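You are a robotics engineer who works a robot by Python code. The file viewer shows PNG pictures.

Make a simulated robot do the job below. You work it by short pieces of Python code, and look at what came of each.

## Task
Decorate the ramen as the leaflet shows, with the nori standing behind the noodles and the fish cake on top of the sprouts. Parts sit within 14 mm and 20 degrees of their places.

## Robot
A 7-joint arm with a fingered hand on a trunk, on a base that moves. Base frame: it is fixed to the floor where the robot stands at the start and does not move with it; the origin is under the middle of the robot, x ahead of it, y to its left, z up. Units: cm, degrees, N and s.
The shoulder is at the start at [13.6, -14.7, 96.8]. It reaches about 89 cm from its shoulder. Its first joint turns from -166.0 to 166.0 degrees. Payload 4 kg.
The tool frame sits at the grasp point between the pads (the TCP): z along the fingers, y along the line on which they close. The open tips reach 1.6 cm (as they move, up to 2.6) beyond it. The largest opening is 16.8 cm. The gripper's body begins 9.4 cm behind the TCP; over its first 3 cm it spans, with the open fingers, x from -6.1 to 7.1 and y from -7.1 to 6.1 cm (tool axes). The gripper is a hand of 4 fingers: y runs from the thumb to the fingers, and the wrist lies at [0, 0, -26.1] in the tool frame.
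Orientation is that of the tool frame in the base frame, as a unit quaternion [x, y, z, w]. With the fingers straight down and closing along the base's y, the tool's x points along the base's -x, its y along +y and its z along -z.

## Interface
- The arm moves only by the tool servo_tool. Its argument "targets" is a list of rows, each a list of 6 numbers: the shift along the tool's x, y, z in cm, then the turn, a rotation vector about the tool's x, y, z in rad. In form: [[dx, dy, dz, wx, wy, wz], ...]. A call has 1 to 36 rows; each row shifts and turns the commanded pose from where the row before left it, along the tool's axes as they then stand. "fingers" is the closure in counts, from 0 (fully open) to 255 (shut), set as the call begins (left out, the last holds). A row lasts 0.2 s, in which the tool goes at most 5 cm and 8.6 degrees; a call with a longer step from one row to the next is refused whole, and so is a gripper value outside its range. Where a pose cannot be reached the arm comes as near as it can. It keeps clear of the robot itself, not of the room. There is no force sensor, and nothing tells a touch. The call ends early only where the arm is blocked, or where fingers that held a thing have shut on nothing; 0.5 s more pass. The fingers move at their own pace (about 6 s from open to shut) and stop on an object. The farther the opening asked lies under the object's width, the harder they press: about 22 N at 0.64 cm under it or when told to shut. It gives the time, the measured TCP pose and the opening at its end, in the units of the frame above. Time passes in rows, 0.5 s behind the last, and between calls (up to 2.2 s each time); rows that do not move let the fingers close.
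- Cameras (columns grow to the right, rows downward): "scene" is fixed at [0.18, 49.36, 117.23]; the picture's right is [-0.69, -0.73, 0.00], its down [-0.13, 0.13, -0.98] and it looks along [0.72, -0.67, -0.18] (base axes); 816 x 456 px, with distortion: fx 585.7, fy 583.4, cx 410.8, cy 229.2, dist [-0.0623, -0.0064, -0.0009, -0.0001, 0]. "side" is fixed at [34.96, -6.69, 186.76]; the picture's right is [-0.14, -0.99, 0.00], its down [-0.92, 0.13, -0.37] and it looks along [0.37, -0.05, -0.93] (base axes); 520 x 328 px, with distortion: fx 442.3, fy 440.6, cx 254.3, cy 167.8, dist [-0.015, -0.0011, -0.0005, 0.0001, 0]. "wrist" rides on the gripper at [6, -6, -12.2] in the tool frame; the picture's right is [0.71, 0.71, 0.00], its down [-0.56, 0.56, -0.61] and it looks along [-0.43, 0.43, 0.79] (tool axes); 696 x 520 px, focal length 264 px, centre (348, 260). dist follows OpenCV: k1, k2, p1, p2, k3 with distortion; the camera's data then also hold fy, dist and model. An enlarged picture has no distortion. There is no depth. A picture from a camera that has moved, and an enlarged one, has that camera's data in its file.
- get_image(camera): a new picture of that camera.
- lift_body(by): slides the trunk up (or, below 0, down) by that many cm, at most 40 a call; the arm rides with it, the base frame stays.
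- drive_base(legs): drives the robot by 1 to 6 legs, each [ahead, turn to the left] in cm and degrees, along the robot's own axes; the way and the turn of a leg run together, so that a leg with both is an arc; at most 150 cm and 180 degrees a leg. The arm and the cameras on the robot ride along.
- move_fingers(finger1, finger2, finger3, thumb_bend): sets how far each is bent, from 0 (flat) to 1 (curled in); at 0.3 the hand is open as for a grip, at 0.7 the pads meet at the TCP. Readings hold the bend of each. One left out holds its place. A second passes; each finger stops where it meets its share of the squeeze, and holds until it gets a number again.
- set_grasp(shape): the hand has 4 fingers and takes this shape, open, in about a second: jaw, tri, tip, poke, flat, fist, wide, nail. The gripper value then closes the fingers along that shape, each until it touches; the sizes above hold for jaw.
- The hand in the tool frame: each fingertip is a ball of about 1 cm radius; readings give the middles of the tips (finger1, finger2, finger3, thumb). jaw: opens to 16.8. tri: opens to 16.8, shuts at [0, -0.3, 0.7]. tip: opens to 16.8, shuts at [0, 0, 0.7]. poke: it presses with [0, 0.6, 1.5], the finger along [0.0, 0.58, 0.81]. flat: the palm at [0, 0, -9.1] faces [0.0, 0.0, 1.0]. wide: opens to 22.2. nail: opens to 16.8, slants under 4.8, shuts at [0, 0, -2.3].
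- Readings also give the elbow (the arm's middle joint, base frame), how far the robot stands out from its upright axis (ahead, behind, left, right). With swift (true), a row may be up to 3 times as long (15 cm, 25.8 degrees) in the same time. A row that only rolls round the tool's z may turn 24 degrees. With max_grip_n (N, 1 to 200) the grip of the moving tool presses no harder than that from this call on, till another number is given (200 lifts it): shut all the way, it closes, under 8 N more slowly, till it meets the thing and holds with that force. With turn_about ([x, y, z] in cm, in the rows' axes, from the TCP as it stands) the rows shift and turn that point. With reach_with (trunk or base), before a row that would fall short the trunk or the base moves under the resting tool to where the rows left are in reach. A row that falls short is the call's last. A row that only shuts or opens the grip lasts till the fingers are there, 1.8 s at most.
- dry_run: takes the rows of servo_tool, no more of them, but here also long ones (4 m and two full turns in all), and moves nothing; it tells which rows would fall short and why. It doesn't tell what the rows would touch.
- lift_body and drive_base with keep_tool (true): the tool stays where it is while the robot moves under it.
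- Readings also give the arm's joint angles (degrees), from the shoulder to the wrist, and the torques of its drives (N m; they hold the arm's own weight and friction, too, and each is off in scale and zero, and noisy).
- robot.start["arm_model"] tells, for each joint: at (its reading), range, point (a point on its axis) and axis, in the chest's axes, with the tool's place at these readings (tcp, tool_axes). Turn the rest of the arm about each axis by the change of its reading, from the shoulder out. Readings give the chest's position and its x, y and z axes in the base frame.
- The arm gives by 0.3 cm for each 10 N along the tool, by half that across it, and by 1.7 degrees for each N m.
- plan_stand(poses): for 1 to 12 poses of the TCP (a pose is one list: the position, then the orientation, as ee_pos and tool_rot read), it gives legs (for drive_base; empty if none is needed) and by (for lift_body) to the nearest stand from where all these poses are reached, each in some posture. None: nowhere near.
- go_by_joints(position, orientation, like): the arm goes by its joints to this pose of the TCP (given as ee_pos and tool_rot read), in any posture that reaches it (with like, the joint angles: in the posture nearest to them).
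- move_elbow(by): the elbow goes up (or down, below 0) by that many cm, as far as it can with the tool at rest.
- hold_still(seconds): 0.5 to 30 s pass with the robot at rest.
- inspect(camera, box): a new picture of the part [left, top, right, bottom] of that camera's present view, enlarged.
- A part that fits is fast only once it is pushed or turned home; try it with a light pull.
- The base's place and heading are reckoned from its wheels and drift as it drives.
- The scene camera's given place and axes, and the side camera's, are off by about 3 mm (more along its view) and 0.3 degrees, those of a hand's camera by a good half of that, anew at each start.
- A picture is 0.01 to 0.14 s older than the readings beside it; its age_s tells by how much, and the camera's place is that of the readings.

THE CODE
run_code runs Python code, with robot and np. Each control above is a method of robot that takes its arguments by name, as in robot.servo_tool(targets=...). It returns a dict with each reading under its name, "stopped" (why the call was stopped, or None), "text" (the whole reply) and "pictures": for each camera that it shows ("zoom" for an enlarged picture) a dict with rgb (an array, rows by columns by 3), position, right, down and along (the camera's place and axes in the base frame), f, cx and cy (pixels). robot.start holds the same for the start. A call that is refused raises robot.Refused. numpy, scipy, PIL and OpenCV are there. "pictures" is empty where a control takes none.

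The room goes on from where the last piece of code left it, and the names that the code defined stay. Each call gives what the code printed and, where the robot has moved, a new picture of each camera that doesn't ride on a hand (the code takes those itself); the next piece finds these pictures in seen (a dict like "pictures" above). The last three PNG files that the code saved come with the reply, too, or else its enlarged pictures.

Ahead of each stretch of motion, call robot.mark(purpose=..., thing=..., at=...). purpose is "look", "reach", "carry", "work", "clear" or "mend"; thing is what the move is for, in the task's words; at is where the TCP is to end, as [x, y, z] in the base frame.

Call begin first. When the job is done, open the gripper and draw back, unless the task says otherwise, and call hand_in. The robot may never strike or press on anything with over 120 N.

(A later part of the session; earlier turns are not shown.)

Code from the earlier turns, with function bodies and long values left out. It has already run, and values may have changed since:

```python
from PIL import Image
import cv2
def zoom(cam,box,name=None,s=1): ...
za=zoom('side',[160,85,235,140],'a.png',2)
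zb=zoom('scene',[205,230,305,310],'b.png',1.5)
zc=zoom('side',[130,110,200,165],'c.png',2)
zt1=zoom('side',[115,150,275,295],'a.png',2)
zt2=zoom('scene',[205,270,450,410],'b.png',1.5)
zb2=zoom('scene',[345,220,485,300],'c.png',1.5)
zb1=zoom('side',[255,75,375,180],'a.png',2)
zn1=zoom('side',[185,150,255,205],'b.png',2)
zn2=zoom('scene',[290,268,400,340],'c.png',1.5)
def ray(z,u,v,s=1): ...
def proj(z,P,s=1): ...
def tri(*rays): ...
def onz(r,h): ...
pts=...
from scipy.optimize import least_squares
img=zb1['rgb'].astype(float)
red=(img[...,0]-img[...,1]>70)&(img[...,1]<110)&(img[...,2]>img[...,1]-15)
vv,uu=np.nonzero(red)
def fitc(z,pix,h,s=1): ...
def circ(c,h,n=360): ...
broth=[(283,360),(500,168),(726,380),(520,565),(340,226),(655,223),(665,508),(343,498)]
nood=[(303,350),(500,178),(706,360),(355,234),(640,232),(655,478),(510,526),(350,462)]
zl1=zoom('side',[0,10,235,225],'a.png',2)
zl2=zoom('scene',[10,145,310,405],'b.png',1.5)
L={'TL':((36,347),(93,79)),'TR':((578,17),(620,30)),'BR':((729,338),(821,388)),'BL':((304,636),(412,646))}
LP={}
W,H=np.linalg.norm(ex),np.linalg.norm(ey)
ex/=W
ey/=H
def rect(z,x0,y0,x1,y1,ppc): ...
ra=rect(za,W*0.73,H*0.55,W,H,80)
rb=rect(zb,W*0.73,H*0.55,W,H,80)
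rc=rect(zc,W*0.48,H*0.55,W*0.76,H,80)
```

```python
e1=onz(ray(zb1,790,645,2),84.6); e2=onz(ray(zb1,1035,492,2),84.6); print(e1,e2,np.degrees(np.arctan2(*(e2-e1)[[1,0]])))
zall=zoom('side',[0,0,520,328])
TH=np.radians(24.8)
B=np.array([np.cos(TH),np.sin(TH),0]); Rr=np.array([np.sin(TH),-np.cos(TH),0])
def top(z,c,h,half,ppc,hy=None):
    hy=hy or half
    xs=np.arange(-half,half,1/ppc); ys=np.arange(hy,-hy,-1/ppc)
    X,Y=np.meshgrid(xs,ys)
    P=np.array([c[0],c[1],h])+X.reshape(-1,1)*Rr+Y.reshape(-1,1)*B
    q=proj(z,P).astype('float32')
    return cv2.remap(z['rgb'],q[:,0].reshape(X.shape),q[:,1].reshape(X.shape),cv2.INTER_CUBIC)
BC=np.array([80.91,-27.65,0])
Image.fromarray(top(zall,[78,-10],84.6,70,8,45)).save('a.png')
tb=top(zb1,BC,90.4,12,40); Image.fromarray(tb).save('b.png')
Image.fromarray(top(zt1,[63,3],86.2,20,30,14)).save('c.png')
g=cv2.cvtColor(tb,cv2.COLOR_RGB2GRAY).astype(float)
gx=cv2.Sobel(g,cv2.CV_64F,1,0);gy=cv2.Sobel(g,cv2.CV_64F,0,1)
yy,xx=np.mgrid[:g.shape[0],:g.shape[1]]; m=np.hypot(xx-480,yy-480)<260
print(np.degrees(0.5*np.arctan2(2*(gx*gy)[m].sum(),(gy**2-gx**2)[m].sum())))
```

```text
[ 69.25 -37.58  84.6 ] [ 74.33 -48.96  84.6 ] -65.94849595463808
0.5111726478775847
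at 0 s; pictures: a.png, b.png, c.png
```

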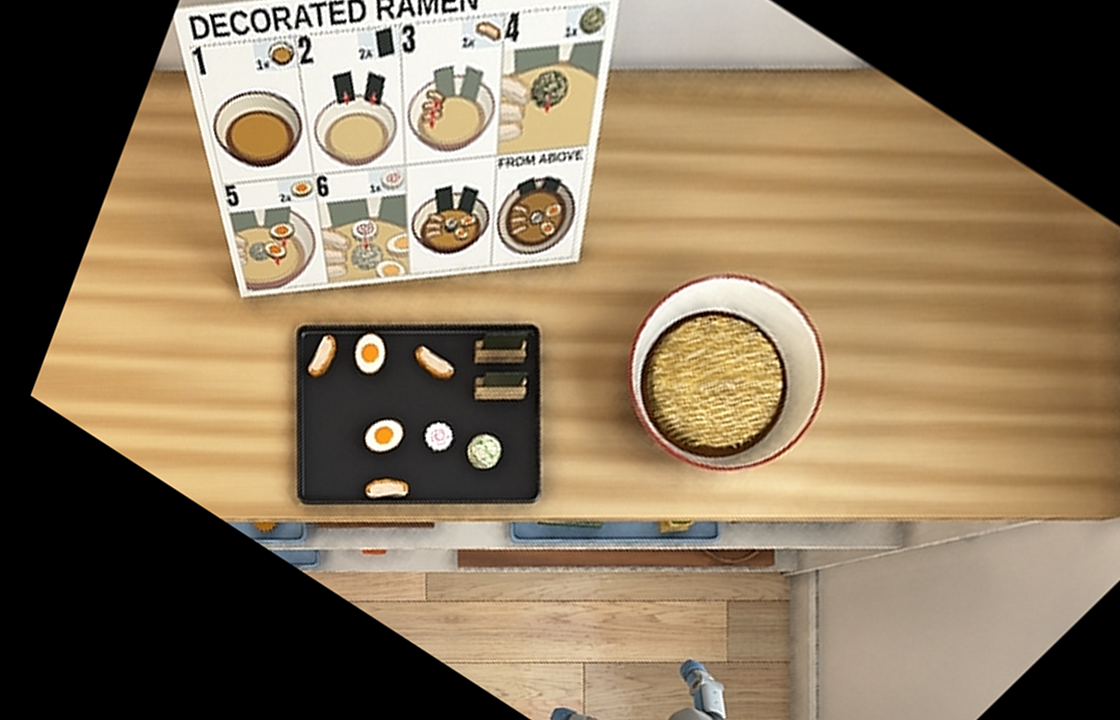

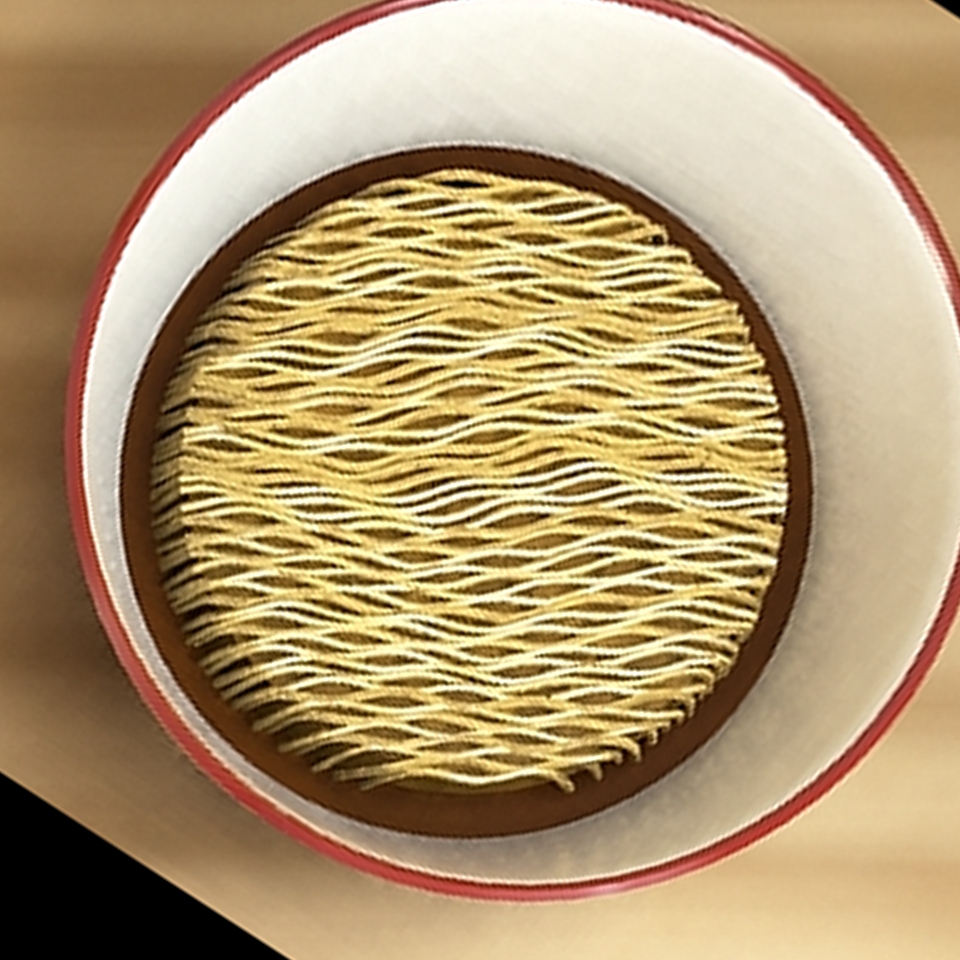

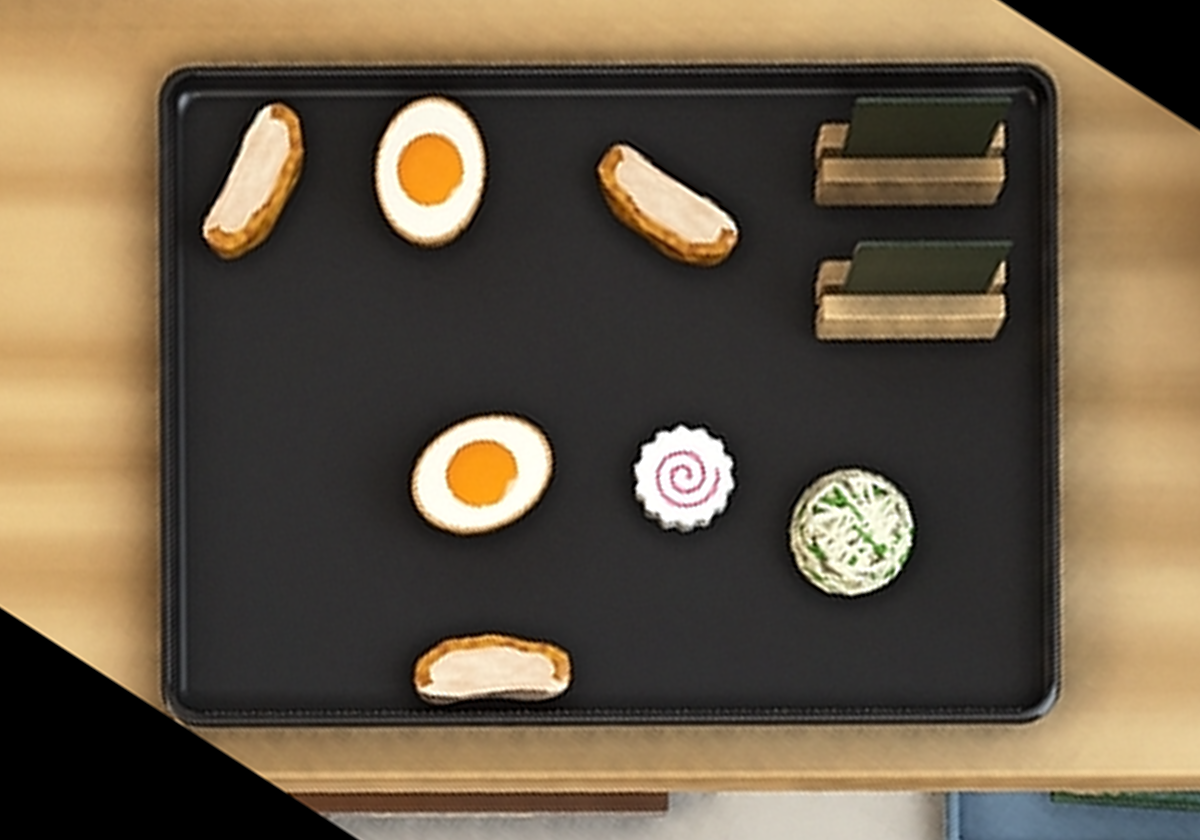

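```python
zh=zoom('scene',[570,30,760,215],'a.png',1.5)
w=robot.get_image(camera='wrist'); Image.fromarray(w['pictures']['wrist']['rgb']).save('b.png'); print(w['text']); print({k:(v if k!='rgb' else v.shape) for k,v in w['pictures']['wrist'].items()})
from scipy.spatial.transform import Rotation as Ro, Slerp
def C(X,Y,z): return X*Rr+Y*B+np.array([0,0,z])
def toC(p): p=np.array(p); return np.array([p@Rr,p@B,p[2]])
def dirC(a): a=np.radians(a); return np.cos(a)*Rr+np.sin(a)*B
def ori(a,lean=0):
    # tool y along counter azimuth a; the wrist leans toward +y by lean degrees
    y=dirC(a); z=np.array([0,0,-1.]); l=np.radians(lean)
    y2=y*np.cos(l)+z*np.sin(l); z2=z*np.cos(l)-y*np.sin(l)
    return Ro.from_matrix(np.c_[np.cross(y2,z2),y2,z2])
bc=toC(BC); print(bc)
for k,p in dict(n1=[74.8,-2.95,92.15],n2=[70.72,-4.86,92.17],egg1=[67.92,11.44,86.87],egg2=[59.48,5.7,86.9],fish=[62.53,-.36,85.86],spr=[63.07,-6.23,86.97],p1=[70.5,3.96,86.16],p2=[65.56,16.89,86.16],p3=[53.87,2.62,86.11],**LP).items(): print(k,toC(p))
def pose(p,R): return [float(x) for x in list(p)+list(R.as_quat())]
poses=[pose(C(34,62,91.8),ori(90)),pose(C(34,66.7,101),ori(90)),pose(BC+10*dirC(70)+[0,0,96],ori(70,18)),pose(BC+11*dirC(70)+[0,0,103],ori(70,18)),pose(BC+11*dirC(110)+[0,0,103],ori(110,18)),
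pose(C(12.2,66.6,86.5),ori(-25)),pose(C(20.2,50,86.5),ori(0)),pose(C(26,65.6,86.5),ori(145)),pose(C(18,66.5,87),ori(0)),pose(C(64,63.5,92),ori(108)),pose(C(54,62,92),ori(0))]
print(robot.plan_stand(poses=poses)['text'])
```

```text
taken
{'position': array([ 30.7 , -39.82, 120.82]), 'right': array([-0.71,  0.71,  0.  ]), 'down': array([0.56, 0.56, 0.61]), 'along': array([ 0.43,  0.43, -0.79]), 'f': 264.2, 'cx': 348.0, 'cy': 260.0, 'age_s': 0.03, 'rgb': (520, 696, 3)}
[59.04 61.85  0.  ]
n1 [34.05 66.66 92.15]
n2 [34.08 62.16 92.17]
egg1 [18.1  66.45 86.87]
egg2 [19.77 56.39 86.9 ]
fish [26.56 56.61 85.86]
spr [32.11 54.64 86.97]
p1 [25.98 65.66 86.16]
p2 [12.17 66.6  86.16]
p3 [20.22 50.   86.11]
TL [  0.64  89.16 111.16]
TR [ 42.44  93.62 111.03]
BR [43.89 78.45 85.08]
BL [ 2.1  74.12 85.12]
legs: [[0.0, -36.9], [37.5, 0.0], [0.0, 66.9]]
by: 0.0
at 0 s; pictures: scene, side, a.png, b.png
```

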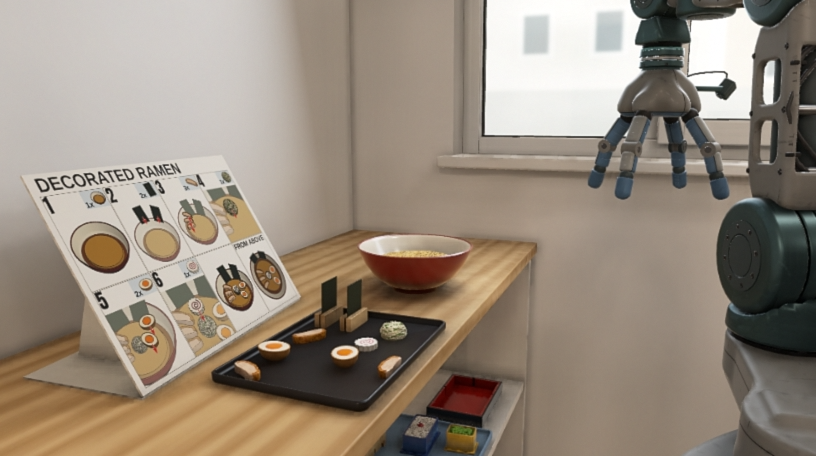

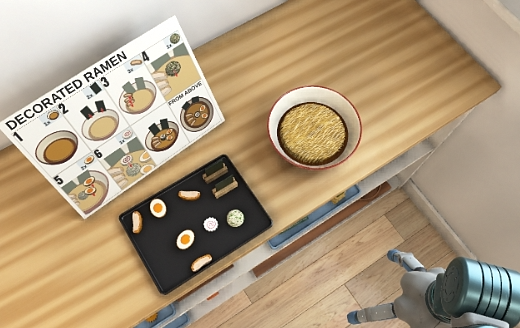

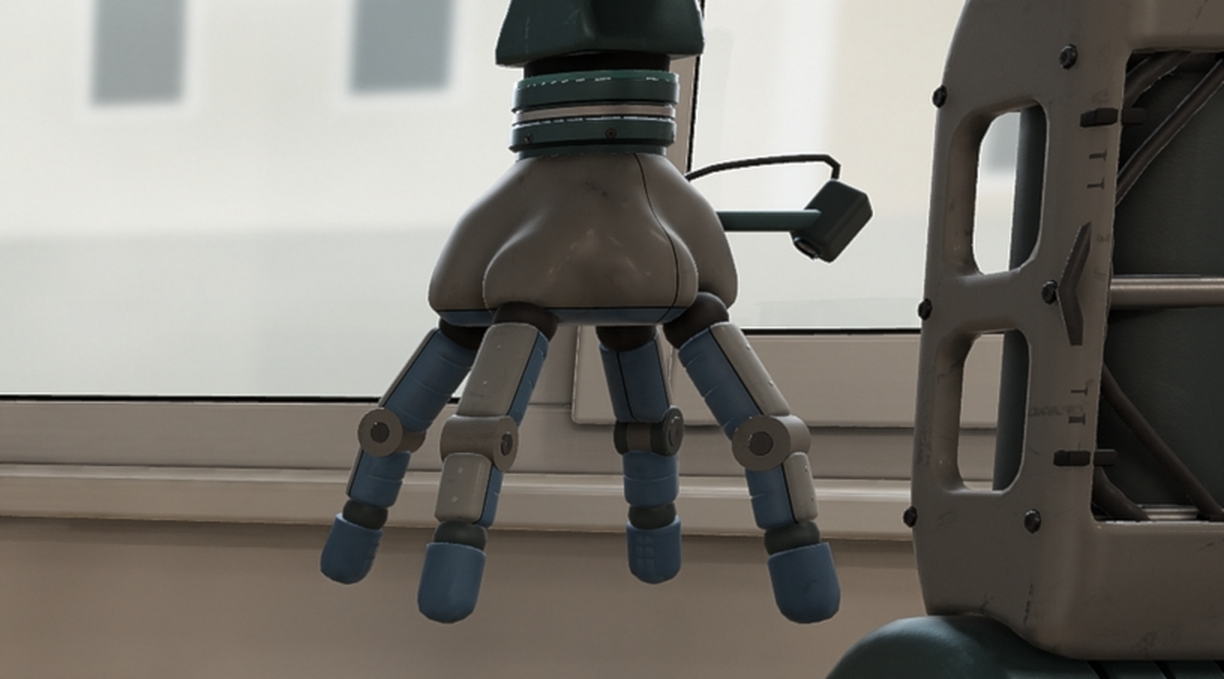

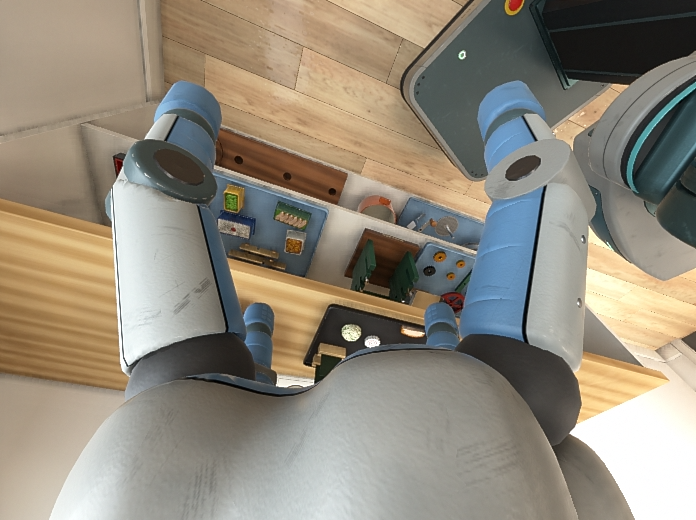

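```python
wz=w['pictures']['wrist']
print(repr(wz['right']*1000),wz['down']*1000,wz['along']*1000)
for h in (15,20,25,30):
    print(h,[onz(ray(wz,*p),h)[:2] for p in [(466,0),(412,63),(401,85),(415,117),(462,172),(478,179)]])
zs1=zoom('side',[300,120,520,328],'a.png',2); zs2=zoom('scene',[370,225,600,456],'b.png',1.5)
R0=Ro.from_quat(robot.start['tool_rot']); tips=R0.apply(robot.start['fingertips'])+robot.start['ee_pos']
print(proj(zh,tips,1.5)); print(proj(zs1,tips,2))
```

```text
array([-706.5,  707.7,    0.4]) [558.7 557.4 614.1] [ 434.4  434.1 -789.3]
15 [array([ -2.03, -24.51]), array([ 17.69, -23.71]), array([ 23.85, -21.52]), array([ 26.25, -10.4 ]), array([24.68, 19.16]), array([21.55, 26.38])]
20 [array([ -0.48, -25.23]), array([ 18.3 , -24.47]), array([ 24.18, -22.38]), array([ 26.46, -11.79]), array([24.96, 16.37]), array([21.98, 23.25])]
25 [array([  1.07, -25.95]), array([ 18.92, -25.23]), array([ 24.5 , -23.25]), array([ 26.67, -13.18]), array([25.25, 13.58]), array([22.41, 20.12])]
30 [array([  2.61, -26.68]), array([ 19.53, -25.99]), array([ 24.82, -24.11]), array([ 26.88, -14.57]), array([25.53, 10.8 ]), array([22.85, 17.  ])]
[[810.31 595.03]
 [452.91 593.76]
 [354.33 557.83]
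 [659.66 557.18]]
[[727.27 779.28]
 [512.17 619.31]
 [634.96 425.66]
 [843.68 569.55]]
at 0 s; pictures: a.png, b.png
```

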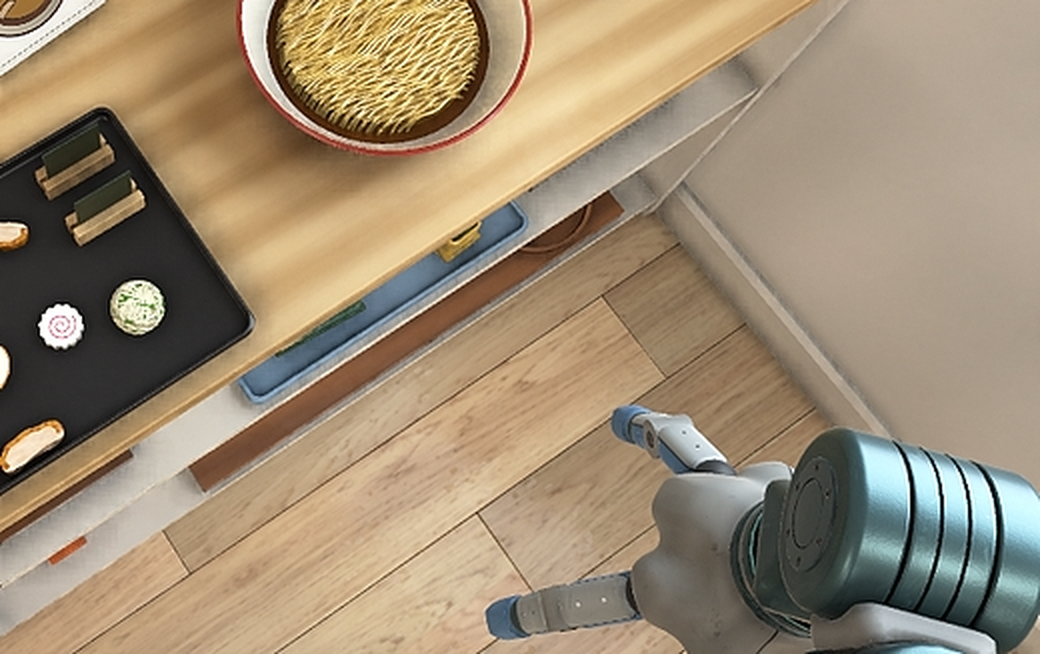

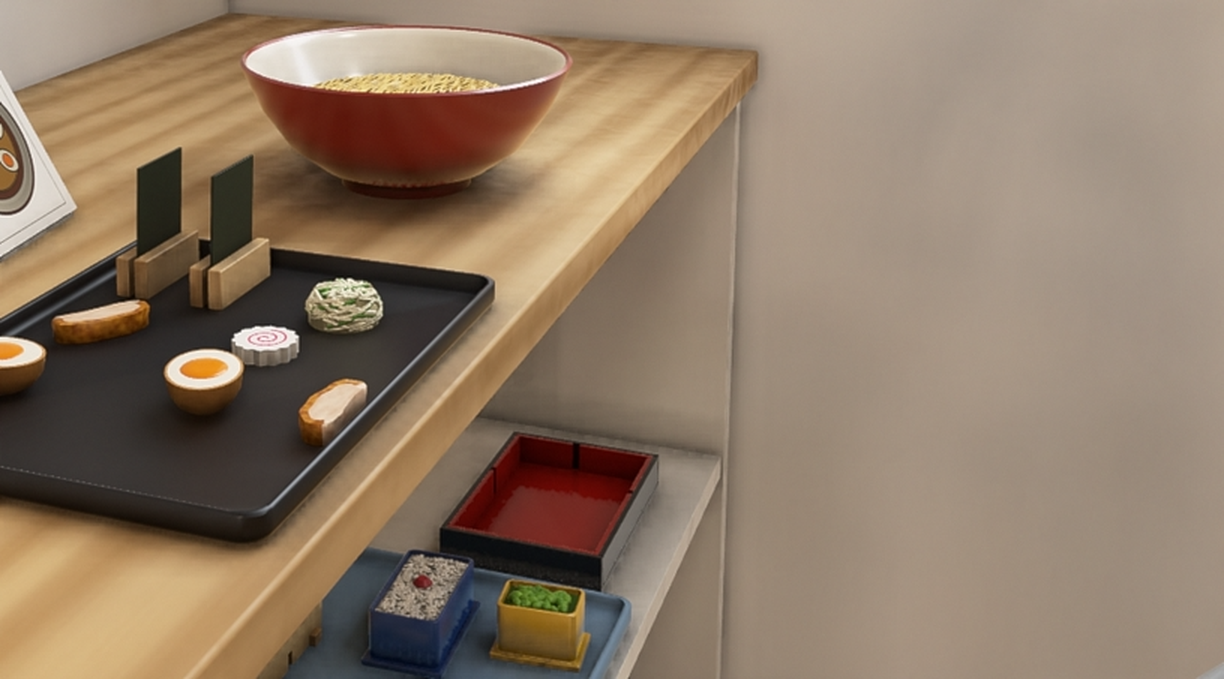

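```python
p,e=tri(ray(zs1,757,92,2),ray(zs2,720,458,1.5)); print('shelf corner',toC(p),e)
print('counter corner',toC(onz(ray(zs2,757,51,1.5),84.6)))
print('floor wall',toC(onz(ray(zs1,660,212,2),0)),toC(onz(ray(zs1,830,425,2),0)))
am=robot.start['arm_model']
AT=np.array(am['at']);RNG=np.array(am['range']);PT=np.array(am['point']);AX=np.array(am['axis']);AX/=np.linalg.norm(AX,axis=1)[:,None]
def fk(q):
    R=np.eye(3);t=np.zeros(3);pts=[]
    for i in range(7):
        pts.append(R@PT[i]+t)
        Ri=Ro.from_rotvec(AX[i]*np.radians(q[i]-AT[i])).as_matrix()
        t=R@(PT[i]-Ri@PT[i])+t; R=R@Ri
    return R@np.array(am['tcp'])+t, R@np.array(am['tool_axes']).T, np.array(pts)
def ik(p,R,stand,q0=None,dz=0):
    Rb=Ro.from_euler('z',stand[2],degrees=True).as_matrix(); o=np.array([stand[0],stand[1],104.73+dz])
    pl=Rb.T@(np.array(p)-o); Rl=Rb.T@R.as_matrix(); q0=np.array([20,-20,30,60,0,90,0.]) if q0 is None else q0
    def f(q):
        a,b,_=fk(q); return np.r_[a-pl,30*Ro.from_matrix(b.T@Rl).as_rotvec(),0.002*(q-q0)]
    s=least_squares(f,np.clip(q0,RNG[:,0]+1,RNG[:,1]-1),bounds=(RNG[:,0],RNG[:,1]))
    return s.x,np.linalg.norm(s.fun[:6])
for X,Y,hd in [(42,15,24.8),(42,15,10),(40,13,24.8)]:
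    st=list(C(X,Y,0)[:2])+[hd]; print(X,Y,st)
    for ps in poses:
        q,e=ik(ps[:3],Ro.from_quat(ps[3:]),st); print('  ',np.round(q),round(e,2))
```

```text
shelf corner [109.14  48.59  44.37] [0.1, 0.1]
counter corner [111.11  47.05  84.6 ]
floor wall [112.3   47.85   0.  ] [111.78  11.78   0.  ]
42 15 [np.float64(31.23364964073307), np.float64(-31.834872861689504), 24.8]
   [ 19. -47.  -2. 126.  -0.  56.  28.] 0.0
   [ 16. -39.   0. 105.  -0.  75.  23.] 0.0
   [27. -7. 33. 72.  1. 93. -1.] 0.0
   [ 29. -10.  36.  53.   1. 109.   0.] 0.0
   [ 33. -26.  32.  60. -29. 106.   3.] 0.0
   [-23. -14.  23. 105.  -0.  52. 153.] 0.0
   [-55.  33. -10. 147.  -0.  43. 112.] 0.0
   [ 23. -60.  20. 109.  -0.  50. -18.] 0.0
   [-15. -19.  17. 113.  -0.  50. 124.] 0.0
   [ 49. -32.   7. 115.  -0.  58. -35.] 0.0
   [ 12.   8.  -7. 131.  -0.  56.  71.] 0.0
42 15 [np.float64(31.23364964073307), np.float64(-31.834872861689504), 10]
   [ 13. -61.   5. 119.  -0.  57.  33.] 0.0
   [  8. -50.   5.  99.  -0.  76.  28.] 0.0
   [ 7. -2. 32. 74. -1. 92.  1.] 0.0
   [ 17. -16.  36.  54.   4. 108.   0.] 0.0
   [ 20. -31.  33.  59. -25. 107.   2.] 0.0
   [  8. -83.  73.  17.  84.  90.  91.] 0.0
   [-44. -18. -10. 147.  -0.  43. 136.] 0.0
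   [ 13. -68.  25. 102.  -0.  53. -15.] 0.0
   [-16. -39.  23. 105.  -0.  53. 131.] 0.0
   [ 39. -42.   9. 113.  -0.  58. -30.] 0.0
   [  2.  -4.  -7. 132.  -0.  56.  77.] 0.0
40 13 [np.float64(28.579190518774894), np.float64(-30.858222069516046), 24.8]
   [ 21. -44.   1. 123.  -0.  56.  23.] 0.0
   [ 18. -37.   3. 101.  -0.  76.  19.] 0.0
   [ 31. -11.  40.  60.  -0.  98.   0.] 0.0
   [ 23.  -0.  45.  37.  -2. 115.  -1.] 0.15
   [ 29. -19.  37.  52. -28. 109.  -2.] 0.0
   [-21. -14.  24. 104.  -0.  52. 149.] 0.0
   [-48.  27. -10. 147.  -0.  43. 111.] 0.0
   [ 24. -58.  22. 107.  -0.  51. -22.] 0.0
   [-12. -18.  19. 110.  -0.  51. 121.] 0.0
   [ 48. -29.  12. 109.  -0.  59. -37.] 0.0
   [ 14.   6.  -2. 125.  -0.  56.  70.] 0.0
at 0 s; pictures: none, as the robot has not moved
```

```python
side0=robot.start['pictures']['side']; scene0=robot.start['pictures']['scene']
def zat(cam,P,k=6,name=None,s=1):
    c0=side0 if cam=='side' else scene0
    Hh,Ww=c0['rgb'].shape[:2]; u,v=proj(c0,P)[0]
    hw,hh=Ww/k/2,Hh/k/2
    u=np.clip(u,hw,Ww-hw); v=np.clip(v,hh,Hh-hh)
    return zoom(cam,[int(round(u-hw)),int(round(v-hh)),int(round(u+hw)),int(round(v+hh))],name,s)
parts=dict(egg1=[18.1,66.45,86.88],egg2=[19.77,56.39,86.88],fish=[26.56,56.61,85.88],spr=[32.11,54.64,86.97],p1=[25.98,65.66,86.15],p2=[12.17,66.6,86.15],p3=[20.22,50,86.15])
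ZS={};ZC={};tiles=[]
for k,p in parts.items():
    ZS[k]=zat('side',C(*p)); ZC[k]=zat('scene',C(*p))
    t=top(ZS[k],C(*p),p[2],4,50).copy(); cv2.drawMarker(t,(200,200),(0,0,255),0,12); tiles.append(t)
tiles.append(tiles[0]*0)
Image.fromarray(np.vstack([np.hstack(tiles[:4]),np.hstack(tiles[4:])])).save('a.png')
Image.fromarray(cv2.resize(rb[420:800,170:700],None,fx=2.5,fy=2.5,interpolation=cv2.INTER_CUBIC)).save('b.png')
Image.fromarray(np.vstack([np.hstack([ZC['p2']['rgb'],ZC['spr']['rgb']]),np.hstack([ZC['egg2']['rgb'],ZC['p3']['rgb']])])).save('c.png')
```

```text
at 0 s; pictures: a.png, b.png, c.png
```

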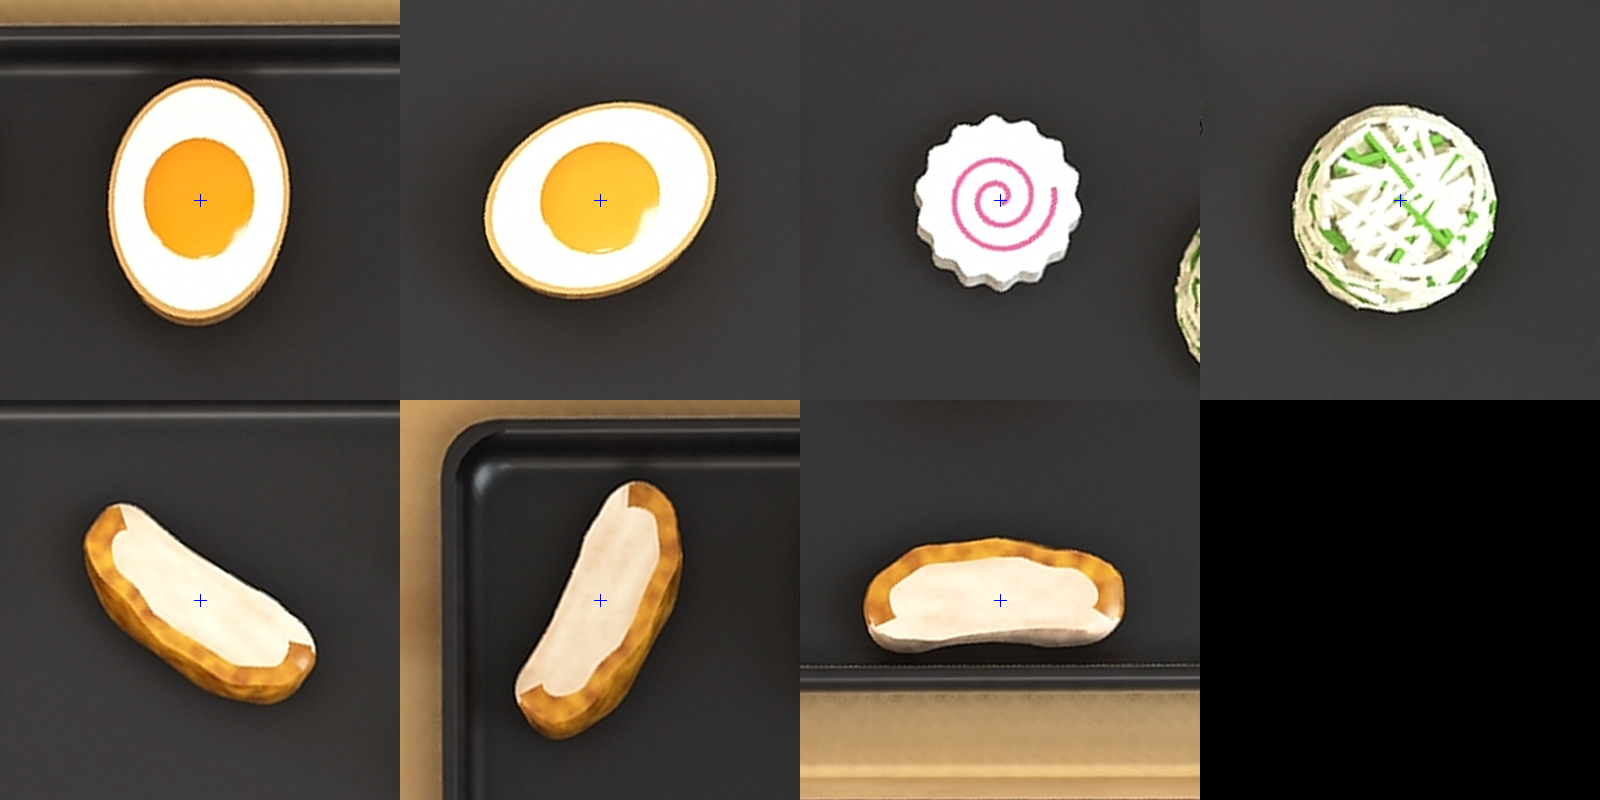

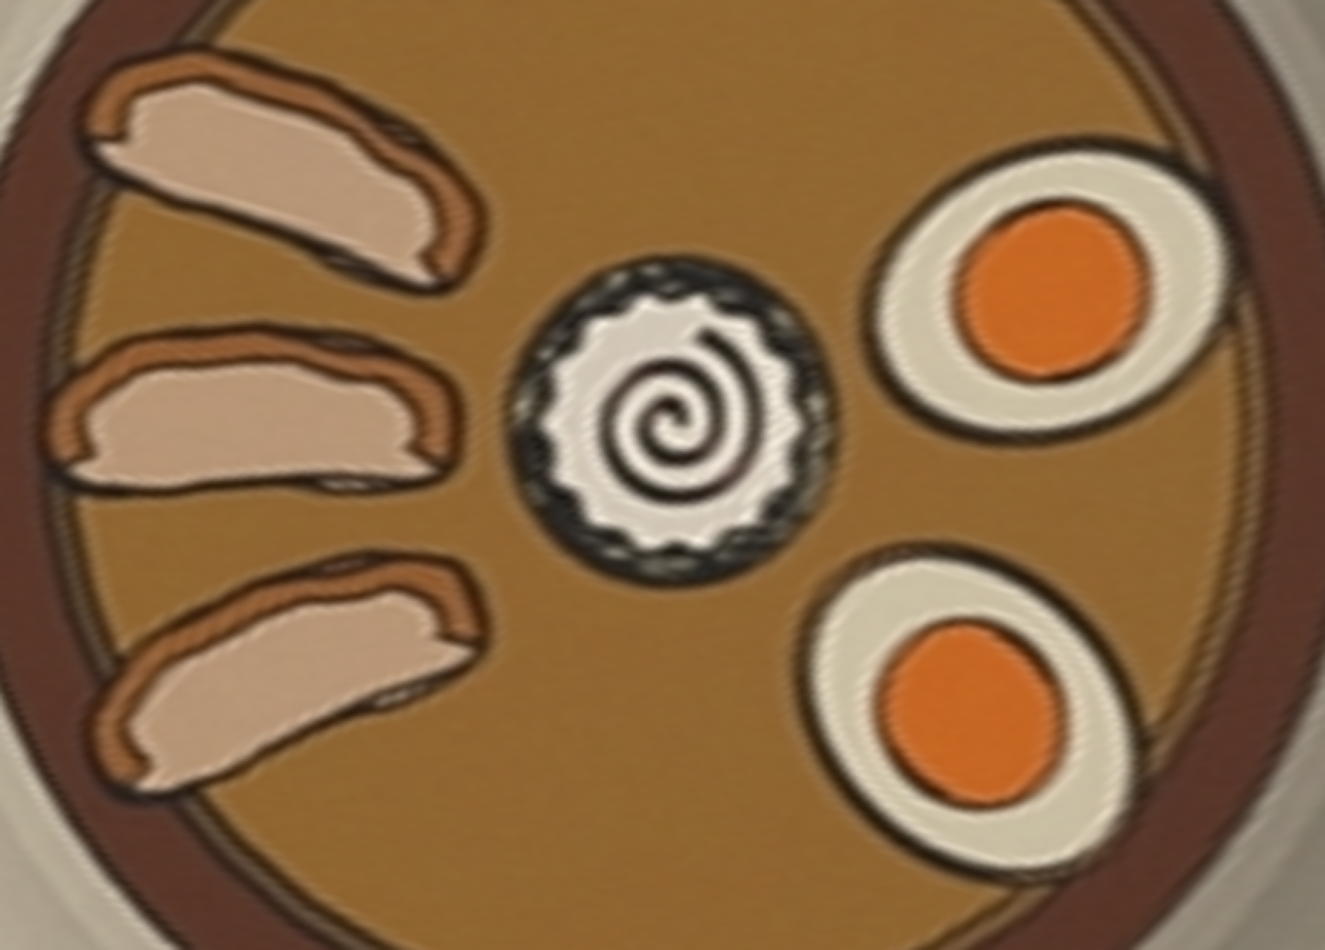

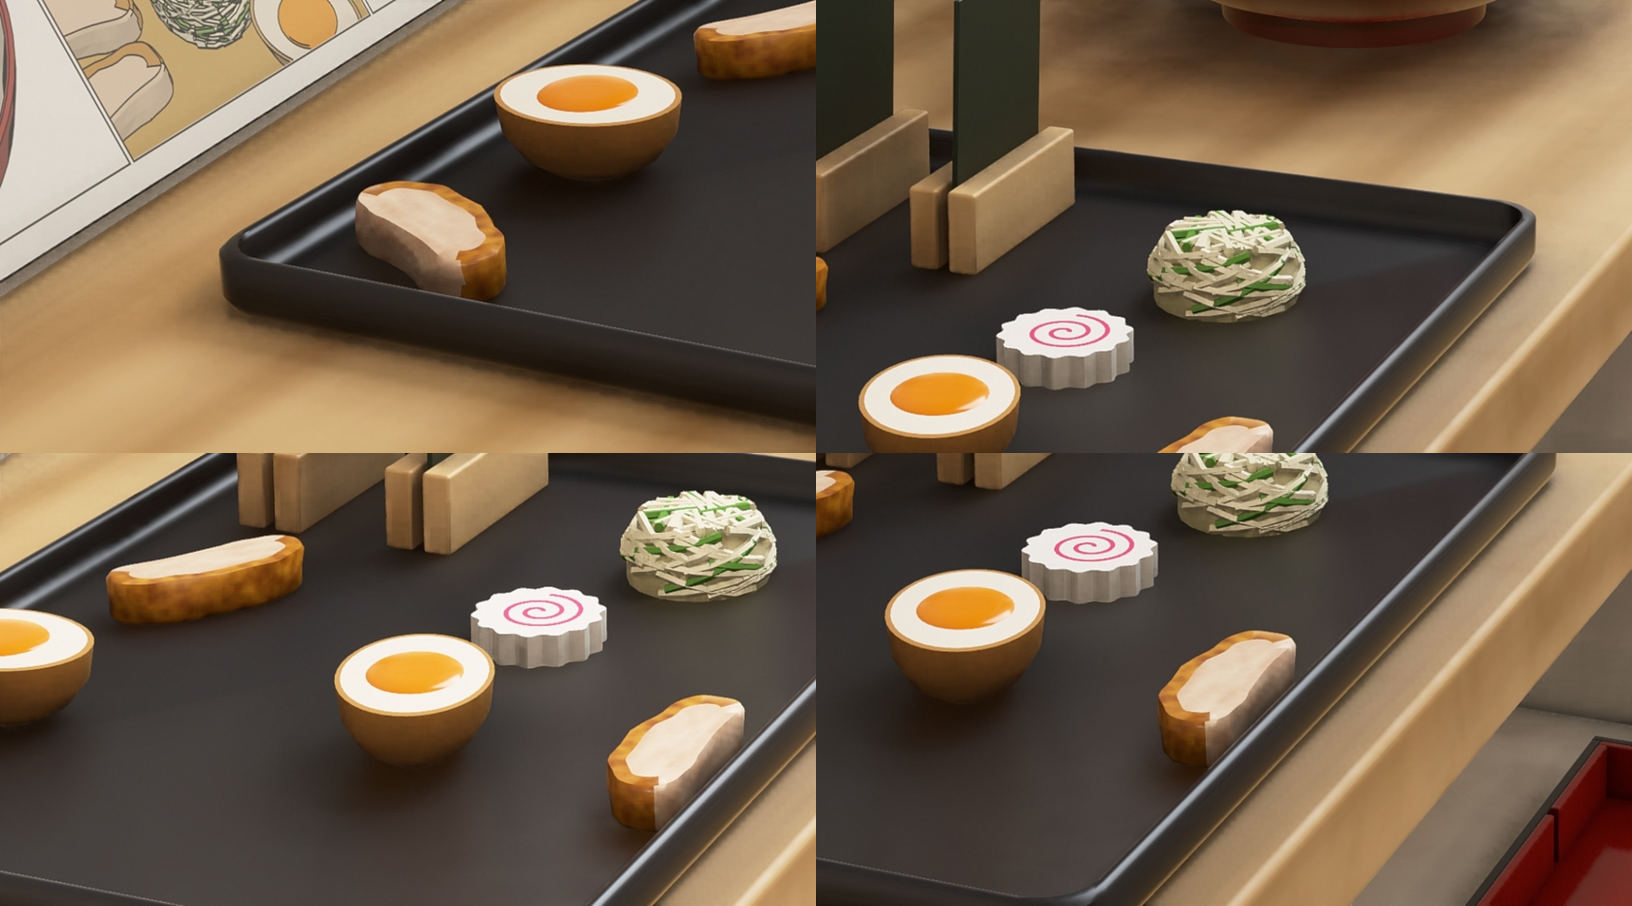

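```python
S=dict(robot.start)
def upd(r):
    global S
    S=r; 
    if r.get('stopped'): print('STOPPED',r['stopped'])
    return r
def cur(): return np.array(S['ee_pos'],float),Ro.from_quat(S['tool_rot'])
def mkrows(wps,v=4.0,w=8.0,blend=3.0,acc=1.2,vend=None,vstart=None,start=None):
    p0,R0=start or cur()
    P=[p0]+[np.array(a,float) for a,b in wps]; Rs=[R0]+[b for a,b in wps]
    k=v/w
    seg=[max(np.linalg.norm(P[i+1]-P[i]),k*np.degrees((Rs[i].inv()*Rs[i+1]).magnitude()),1e-3) for i in range(len(P)-1)]
    s=np.r_[0,np.cumsum(seg)]; sl=Slerp(s,Ro.concatenate(Rs)); P=np.array(P)
    lin=lambda t:np.array([np.interp(t,s,P[:,j]) for j in range(3)])
    def pos(t):
        for i in range(1,len(s)-1):
            b=min(blend,seg[i-1]*0.45,seg[i]*0.45)
            if abs(t-s[i])<b:
                u=(t-s[i]+b)/(2*b); return (1-u)**2*lin(s[i]-b)+2*u*(1-u)*P[i]+u*u*lin(s[i]+b)
        return lin(t)
    T=s[-1]; g=np.linspace(0,T,2000)
    a0=vstart or acc; a1=vend or acc
    sp=np.minimum(v,np.minimum(np.sqrt(2*a0*(g+0.02)),np.sqrt(2*a1*(T-g+0.02))))
    tt=np.r_[0,np.cumsum(np.diff(g)/((sp[1:]+sp[:-1])/2))]; n=max(1,int(np.ceil(tt[-1])))
    ts=np.interp(np.arange(1,n+1)*tt[-1]/n,tt,g)
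    rows=[];p,R=p0,R0
    for t in ts:
        t=min(t,T); pn,Rn=pos(t),sl(t)
        rows.append([float(x) for x in np.r_[R.inv().apply(pn-p),(R.inv()*Rn).as_rotvec()]]); p,R=pn,Rn
    return rows
def go(wps,fingers=None,grip=None,dry=False,**kw):
    rows=mkrows(wps,**kw)
    if dry: print(len(rows),robot.dry_run(targets=rows[:36])['text']); return
    for i in range(0,len(rows),36):
        a=dict(targets=rows[i:i+36])
        if fingers is not None and i==0: a['fingers']=int(round(fingers))
        if grip is not None: a['max_grip_n']=grip
        r=upd(robot.servo_tool(**a))
        if r['stopped']: break
    return r
def show():
    p,R=cur(); M=R.as_matrix(); y=toC(M[:,1])
    print('t',S['time_s'],'C',toC(p),'yaz',round(np.degrees(np.arctan2(y[1],y[0])),1),'z',toC(M[:,2]),'gap',S['finger_gap'],'bend',S['bend'],'\n tips',S['fingertips'],'\n q',S['joint angles'],'tau',S['joint torques'],'chest',S['chest position'])
Rf=Ro.from_matrix(np.c_[[0,1,0],[1,0,0],[0,0,-1]])
go([([46,7,108.7],Rf)],dry=True)
robot.mark(purpose='reach',thing='nori',at=[70.7,-4.9,92.0])
upd(robot.set_grasp(shape='tip')); show()
r=go([([46,7,108.7],Rf)],fingers=220); show(); print(r['text'])
```

```text
15 every row is in reach
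fingertips at the last pose, as now bent (base frame): [[46.1, 16.3, 108.0], [55.3, 7.0, 108.0], [46.0, -2.3, 108.0], [36.7, 7.0, 108.0]]
t 0.9 C [ 45.85  19.31 108.68] yaz 155.2 z [ 0.  0. -1.] gap 16.79 bend [0.08, 0.3, 0.08, 0.3] 
 tips [[12.03, -0.01, -0.86], [-0.03, 9.29, 0.72], [-11.96, -0.03, -0.88], [0.02, -9.31, 0.65]] 
 q [62.6, -18.5, -4.4, 94.3, -20.5, 90.1, -113.5] tau [-0.77, -0.35, -7.3, -7.16, 0.04, 0.03, -0.05] chest [0.01, -0.07, 104.73]
t 4.5 C [ 12.92  44.72 108.66] yaz 65.0 z [-0. -0. -1.] gap 2.26 bend [0.05, 0.65, 0.04, 0.65] 
 tips [[12.39, 0.04, -1.31], [-0.05, 2.01, 0.64], [-12.44, -0.01, -1.3], [0.02, -2.07, 0.67]] 
 q [-3.8, -14.4, -16.8, 106.4, 13.2, 90.5, 5.2] tau [-0.49, -0.78, -4.41, -7.3, -0.03, 0.23, -0.03] chest [0.01, -0.06, 104.77]
time_s: 4.5
ee_pos: [46.01, 7.03, 108.66]
tool_rot: [0.708, 0.706, -0.001, -0.002]
finger_gap: 2.26
shape: tip
bend: [0.05, 0.65, 0.04, 0.65]
fingertips: [[12.39, 0.04, -1.31], [-0.05, 2.01, 0.64], [-12.44, -0.01, -1.3], [0.02, -2.07, 0.67]]
joint angles: [-3.8, -14.4, -16.8, 106.4, 13.2, 90.5, 5.2]
joint torques: [-0.49, -0.78, -4.41, -7.3, -0.03, 0.23, -0.03]
elbow: [18.44, 0.15, 130.78]
joints allow a turn about the tool's z of: [230.0, -250.0]
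trunk travel left (down, up): [-53.1, 5.9]
robot x, y, heading: [0.14, 0.04, -0.2]
stands out: [53.2, 25.5, 26.7, 26.7]
chest position: [0.01, -0.06, 104.77]
chest axes: [[1.0, 0.0, 0.0], [0.0, 1.0, 0.0], [0.0, 0.0, 1.0]]
at 5 s; pictures: scene, side
```

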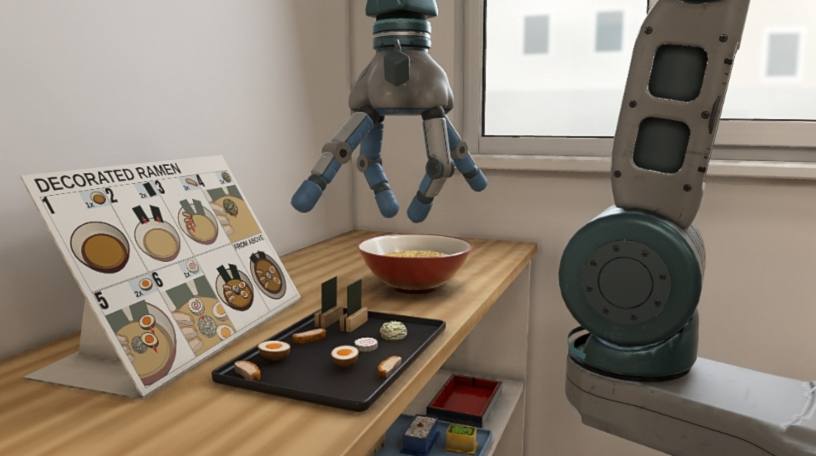

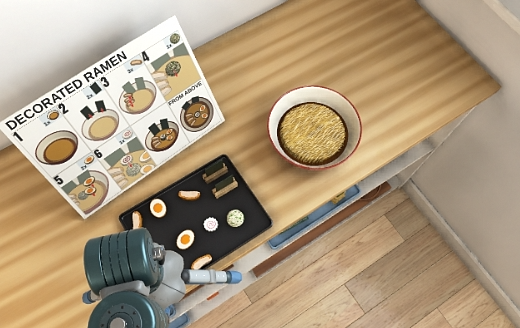

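```python
def wr(name=None,s=1):
    z=robot.get_image(camera='wrist')['pictures']['wrist']
    if name:
        im=Image.fromarray(z['rgb']); im.resize((int(im.width*s),int(im.height*s)),Image.LANCZOS).save(name)
    return z
def tipsW():
    p,R=cur(); return R.apply(S['fingertips'])+p
def draw(z,s,name,pts=(),balls=(),lines=()):
    im=cv2.resize(z['rgb'],None,fx=s,fy=s,interpolation=cv2.INTER_CUBIC)
    for P in pts:
        u=proj(z,P,s)[0]; cv2.drawMarker(im,(int(round(u[0])),int(round(u[1]))),(255,0,0),0,10)
    for P in balls:
        u=proj(z,P,s)[0]; rr=0.9*z['f']*s/((np.array(P)-z['position'])@z['along'])
        if rr>0: cv2.circle(im,(int(round(u[0])),int(round(u[1]))),int(round(rr)),(255,255,0),1)
    for Ln in lines:
        cv2.polylines(im,[np.round(proj(z,Ln,s)).astype('int32')],False,(0,255,0),1)
    if name: Image.fromarray(im).save(name)
    return im
zh2=zoom('scene',[280,60,500,230]); draw(zh2,1.5,'a.png',balls=tipsW())
wr('b.png',1.5)
robot.mark(purpose='reach',thing='nori',at=[70.7,-4.9,92.0])
r=upd(robot.drive_base(legs=[[0,-60],[31.5,0],[17.0,85]])); show(); print(r['text'])
```

```text
t 13.0 C [ 33.22  61.72 108.62] yaz 91.2 z [-0. -0. -1.] gap 2.26 bend [0.05, 0.65, 0.05, 0.65] 
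 tips [[12.39, 0.04, -1.31], [-0.05, 2.01, 0.64], [-12.38, 0.03, -1.31], [0.02, -2.07, 0.67]] 
 q [-3.2, -14.7, -16.9, 106.4, 10.5, 90.6, 7.5] tau [-0.71, -0.19, -3.98, -7.57, 0.02, 0.18, -0.04] chest [31.62, -30.92, 104.74]
time_s: 13.0
ee_pos: [69.96, -4.27, 108.62]
tool_rot: [0.53, 0.848, -0.001, -0.001]
finger_gap: 2.26
shape: tip
bend: [0.05, 0.65, 0.05, 0.65]
fingertips: [[12.39, 0.04, -1.31], [-0.05, 2.01, 0.64], [-12.38, 0.03, -1.31], [0.02, -2.07, 0.67]]
joint angles: [-3.2, -14.7, -16.9, 106.4, 10.5, 90.6, 7.5]
joint torques: [-0.71, -0.19, -3.98, -7.57, 0.02, 0.18, -0.04]
elbow: [48.48, -22.98, 130.85]
trunk travel left (down, up): [-53.2, 5.8]
robot x, y, heading: [31.12, -30.72, 26.1]
stands out: [53.1, 25.5, 26.7, 26.7]
chest position: [31.62, -30.92, 104.74]
chest axes: [[0.8982, 0.4395, 0.0001], [-0.4395, 0.8982, 0.0001], [0.0, -0.0001, 1.0]]
at 13 s; pictures: scene, side, a.png, b.png
```

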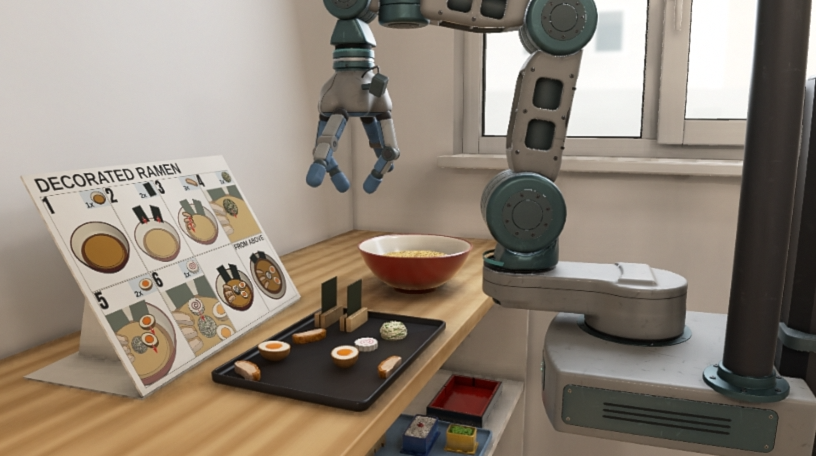

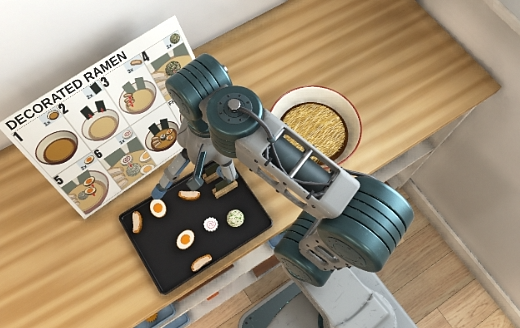

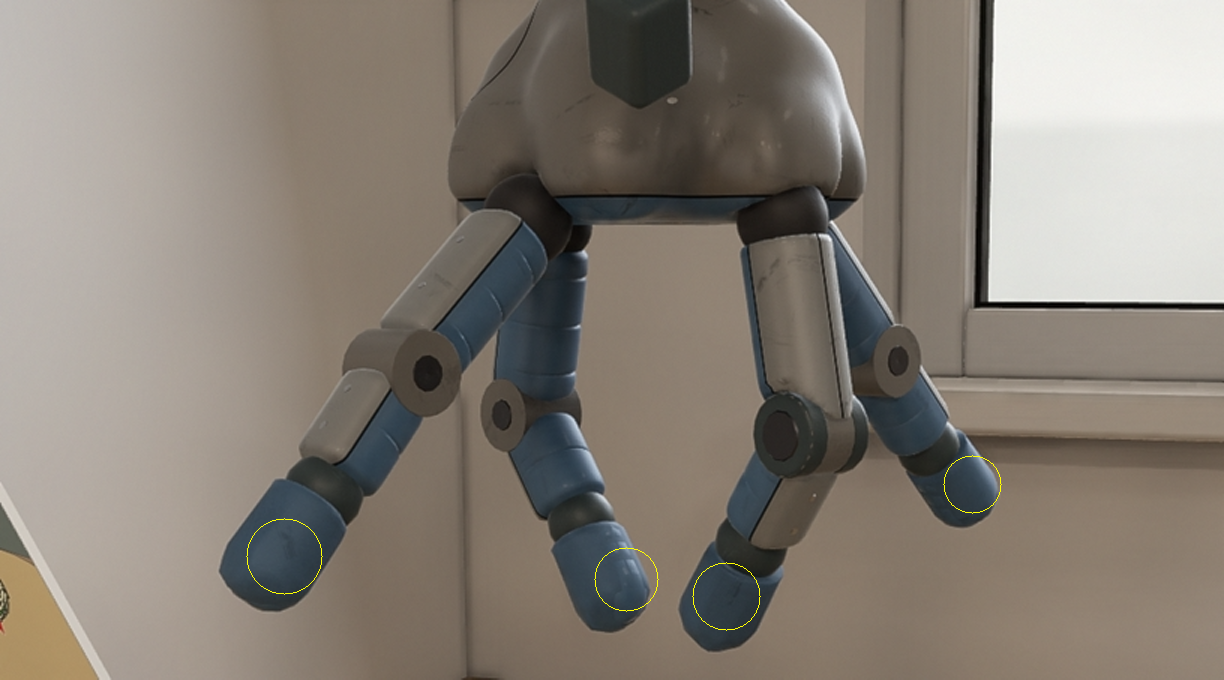

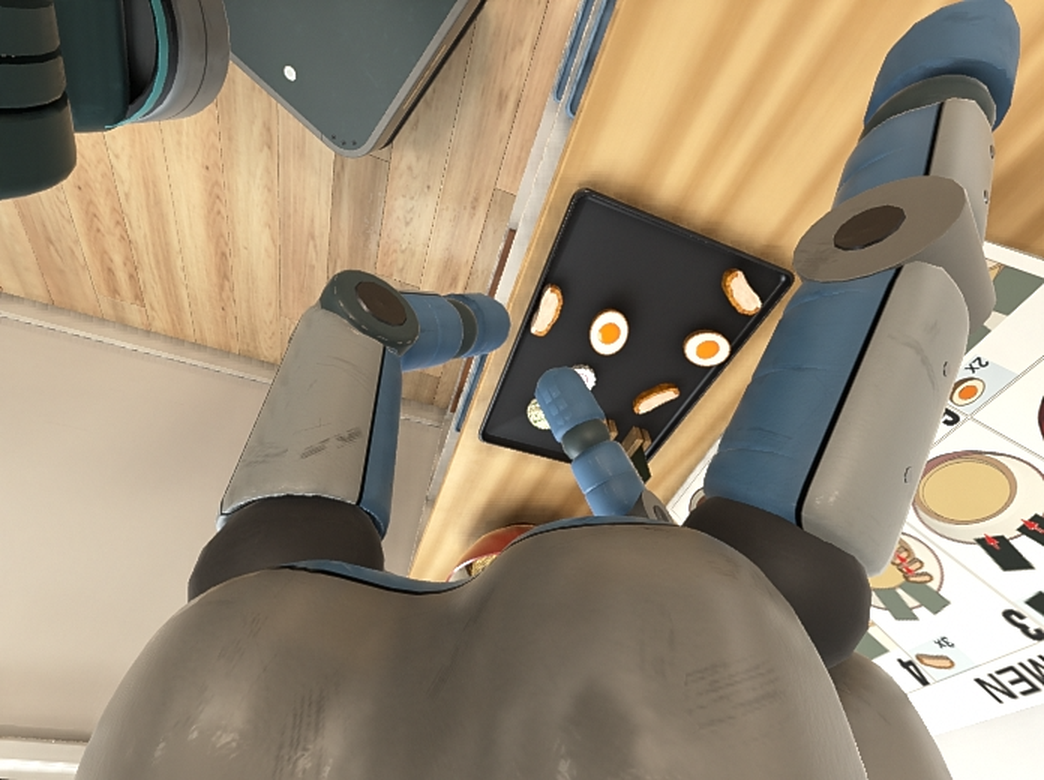

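```python
def zw(P,k=3):
    c0=wr(); u,v=proj(c0,P)[0]; hw,hh=696/k/2,520/k/2
    u=np.clip(u,hw,696-hw); v=np.clip(v,hh,520-hh)
    return zoom('wrist',[int(round(u-hw)),int(round(v-hh)),int(round(u+hw)),int(round(v+hh))])
NP={'n1L':[73.81,-0.8,92.17],'n1R':[75.8,-5.1,92.14],'n2L':[69.72,-2.7,92.18],'n2R':[71.72,-7.02,92.16]}
allp=[C(*p) for p in parts.values()]+list(NP.values())
S1=dict(S)
w1=wr(); draw(w1,1.5,'a.png',pts=allp,balls=tipsW())
w1z=zw(C(28,60,90),2.2); draw(w1z,2,'b.png',pts=allp,balls=tipsW())
s1z=zat('scene',cur()[0]+[0,0,2],6); draw(s1z,1.5,'c.png',balls=tipsW())
```

```text
at 13 s; pictures: a.png, b.png, c.png
```

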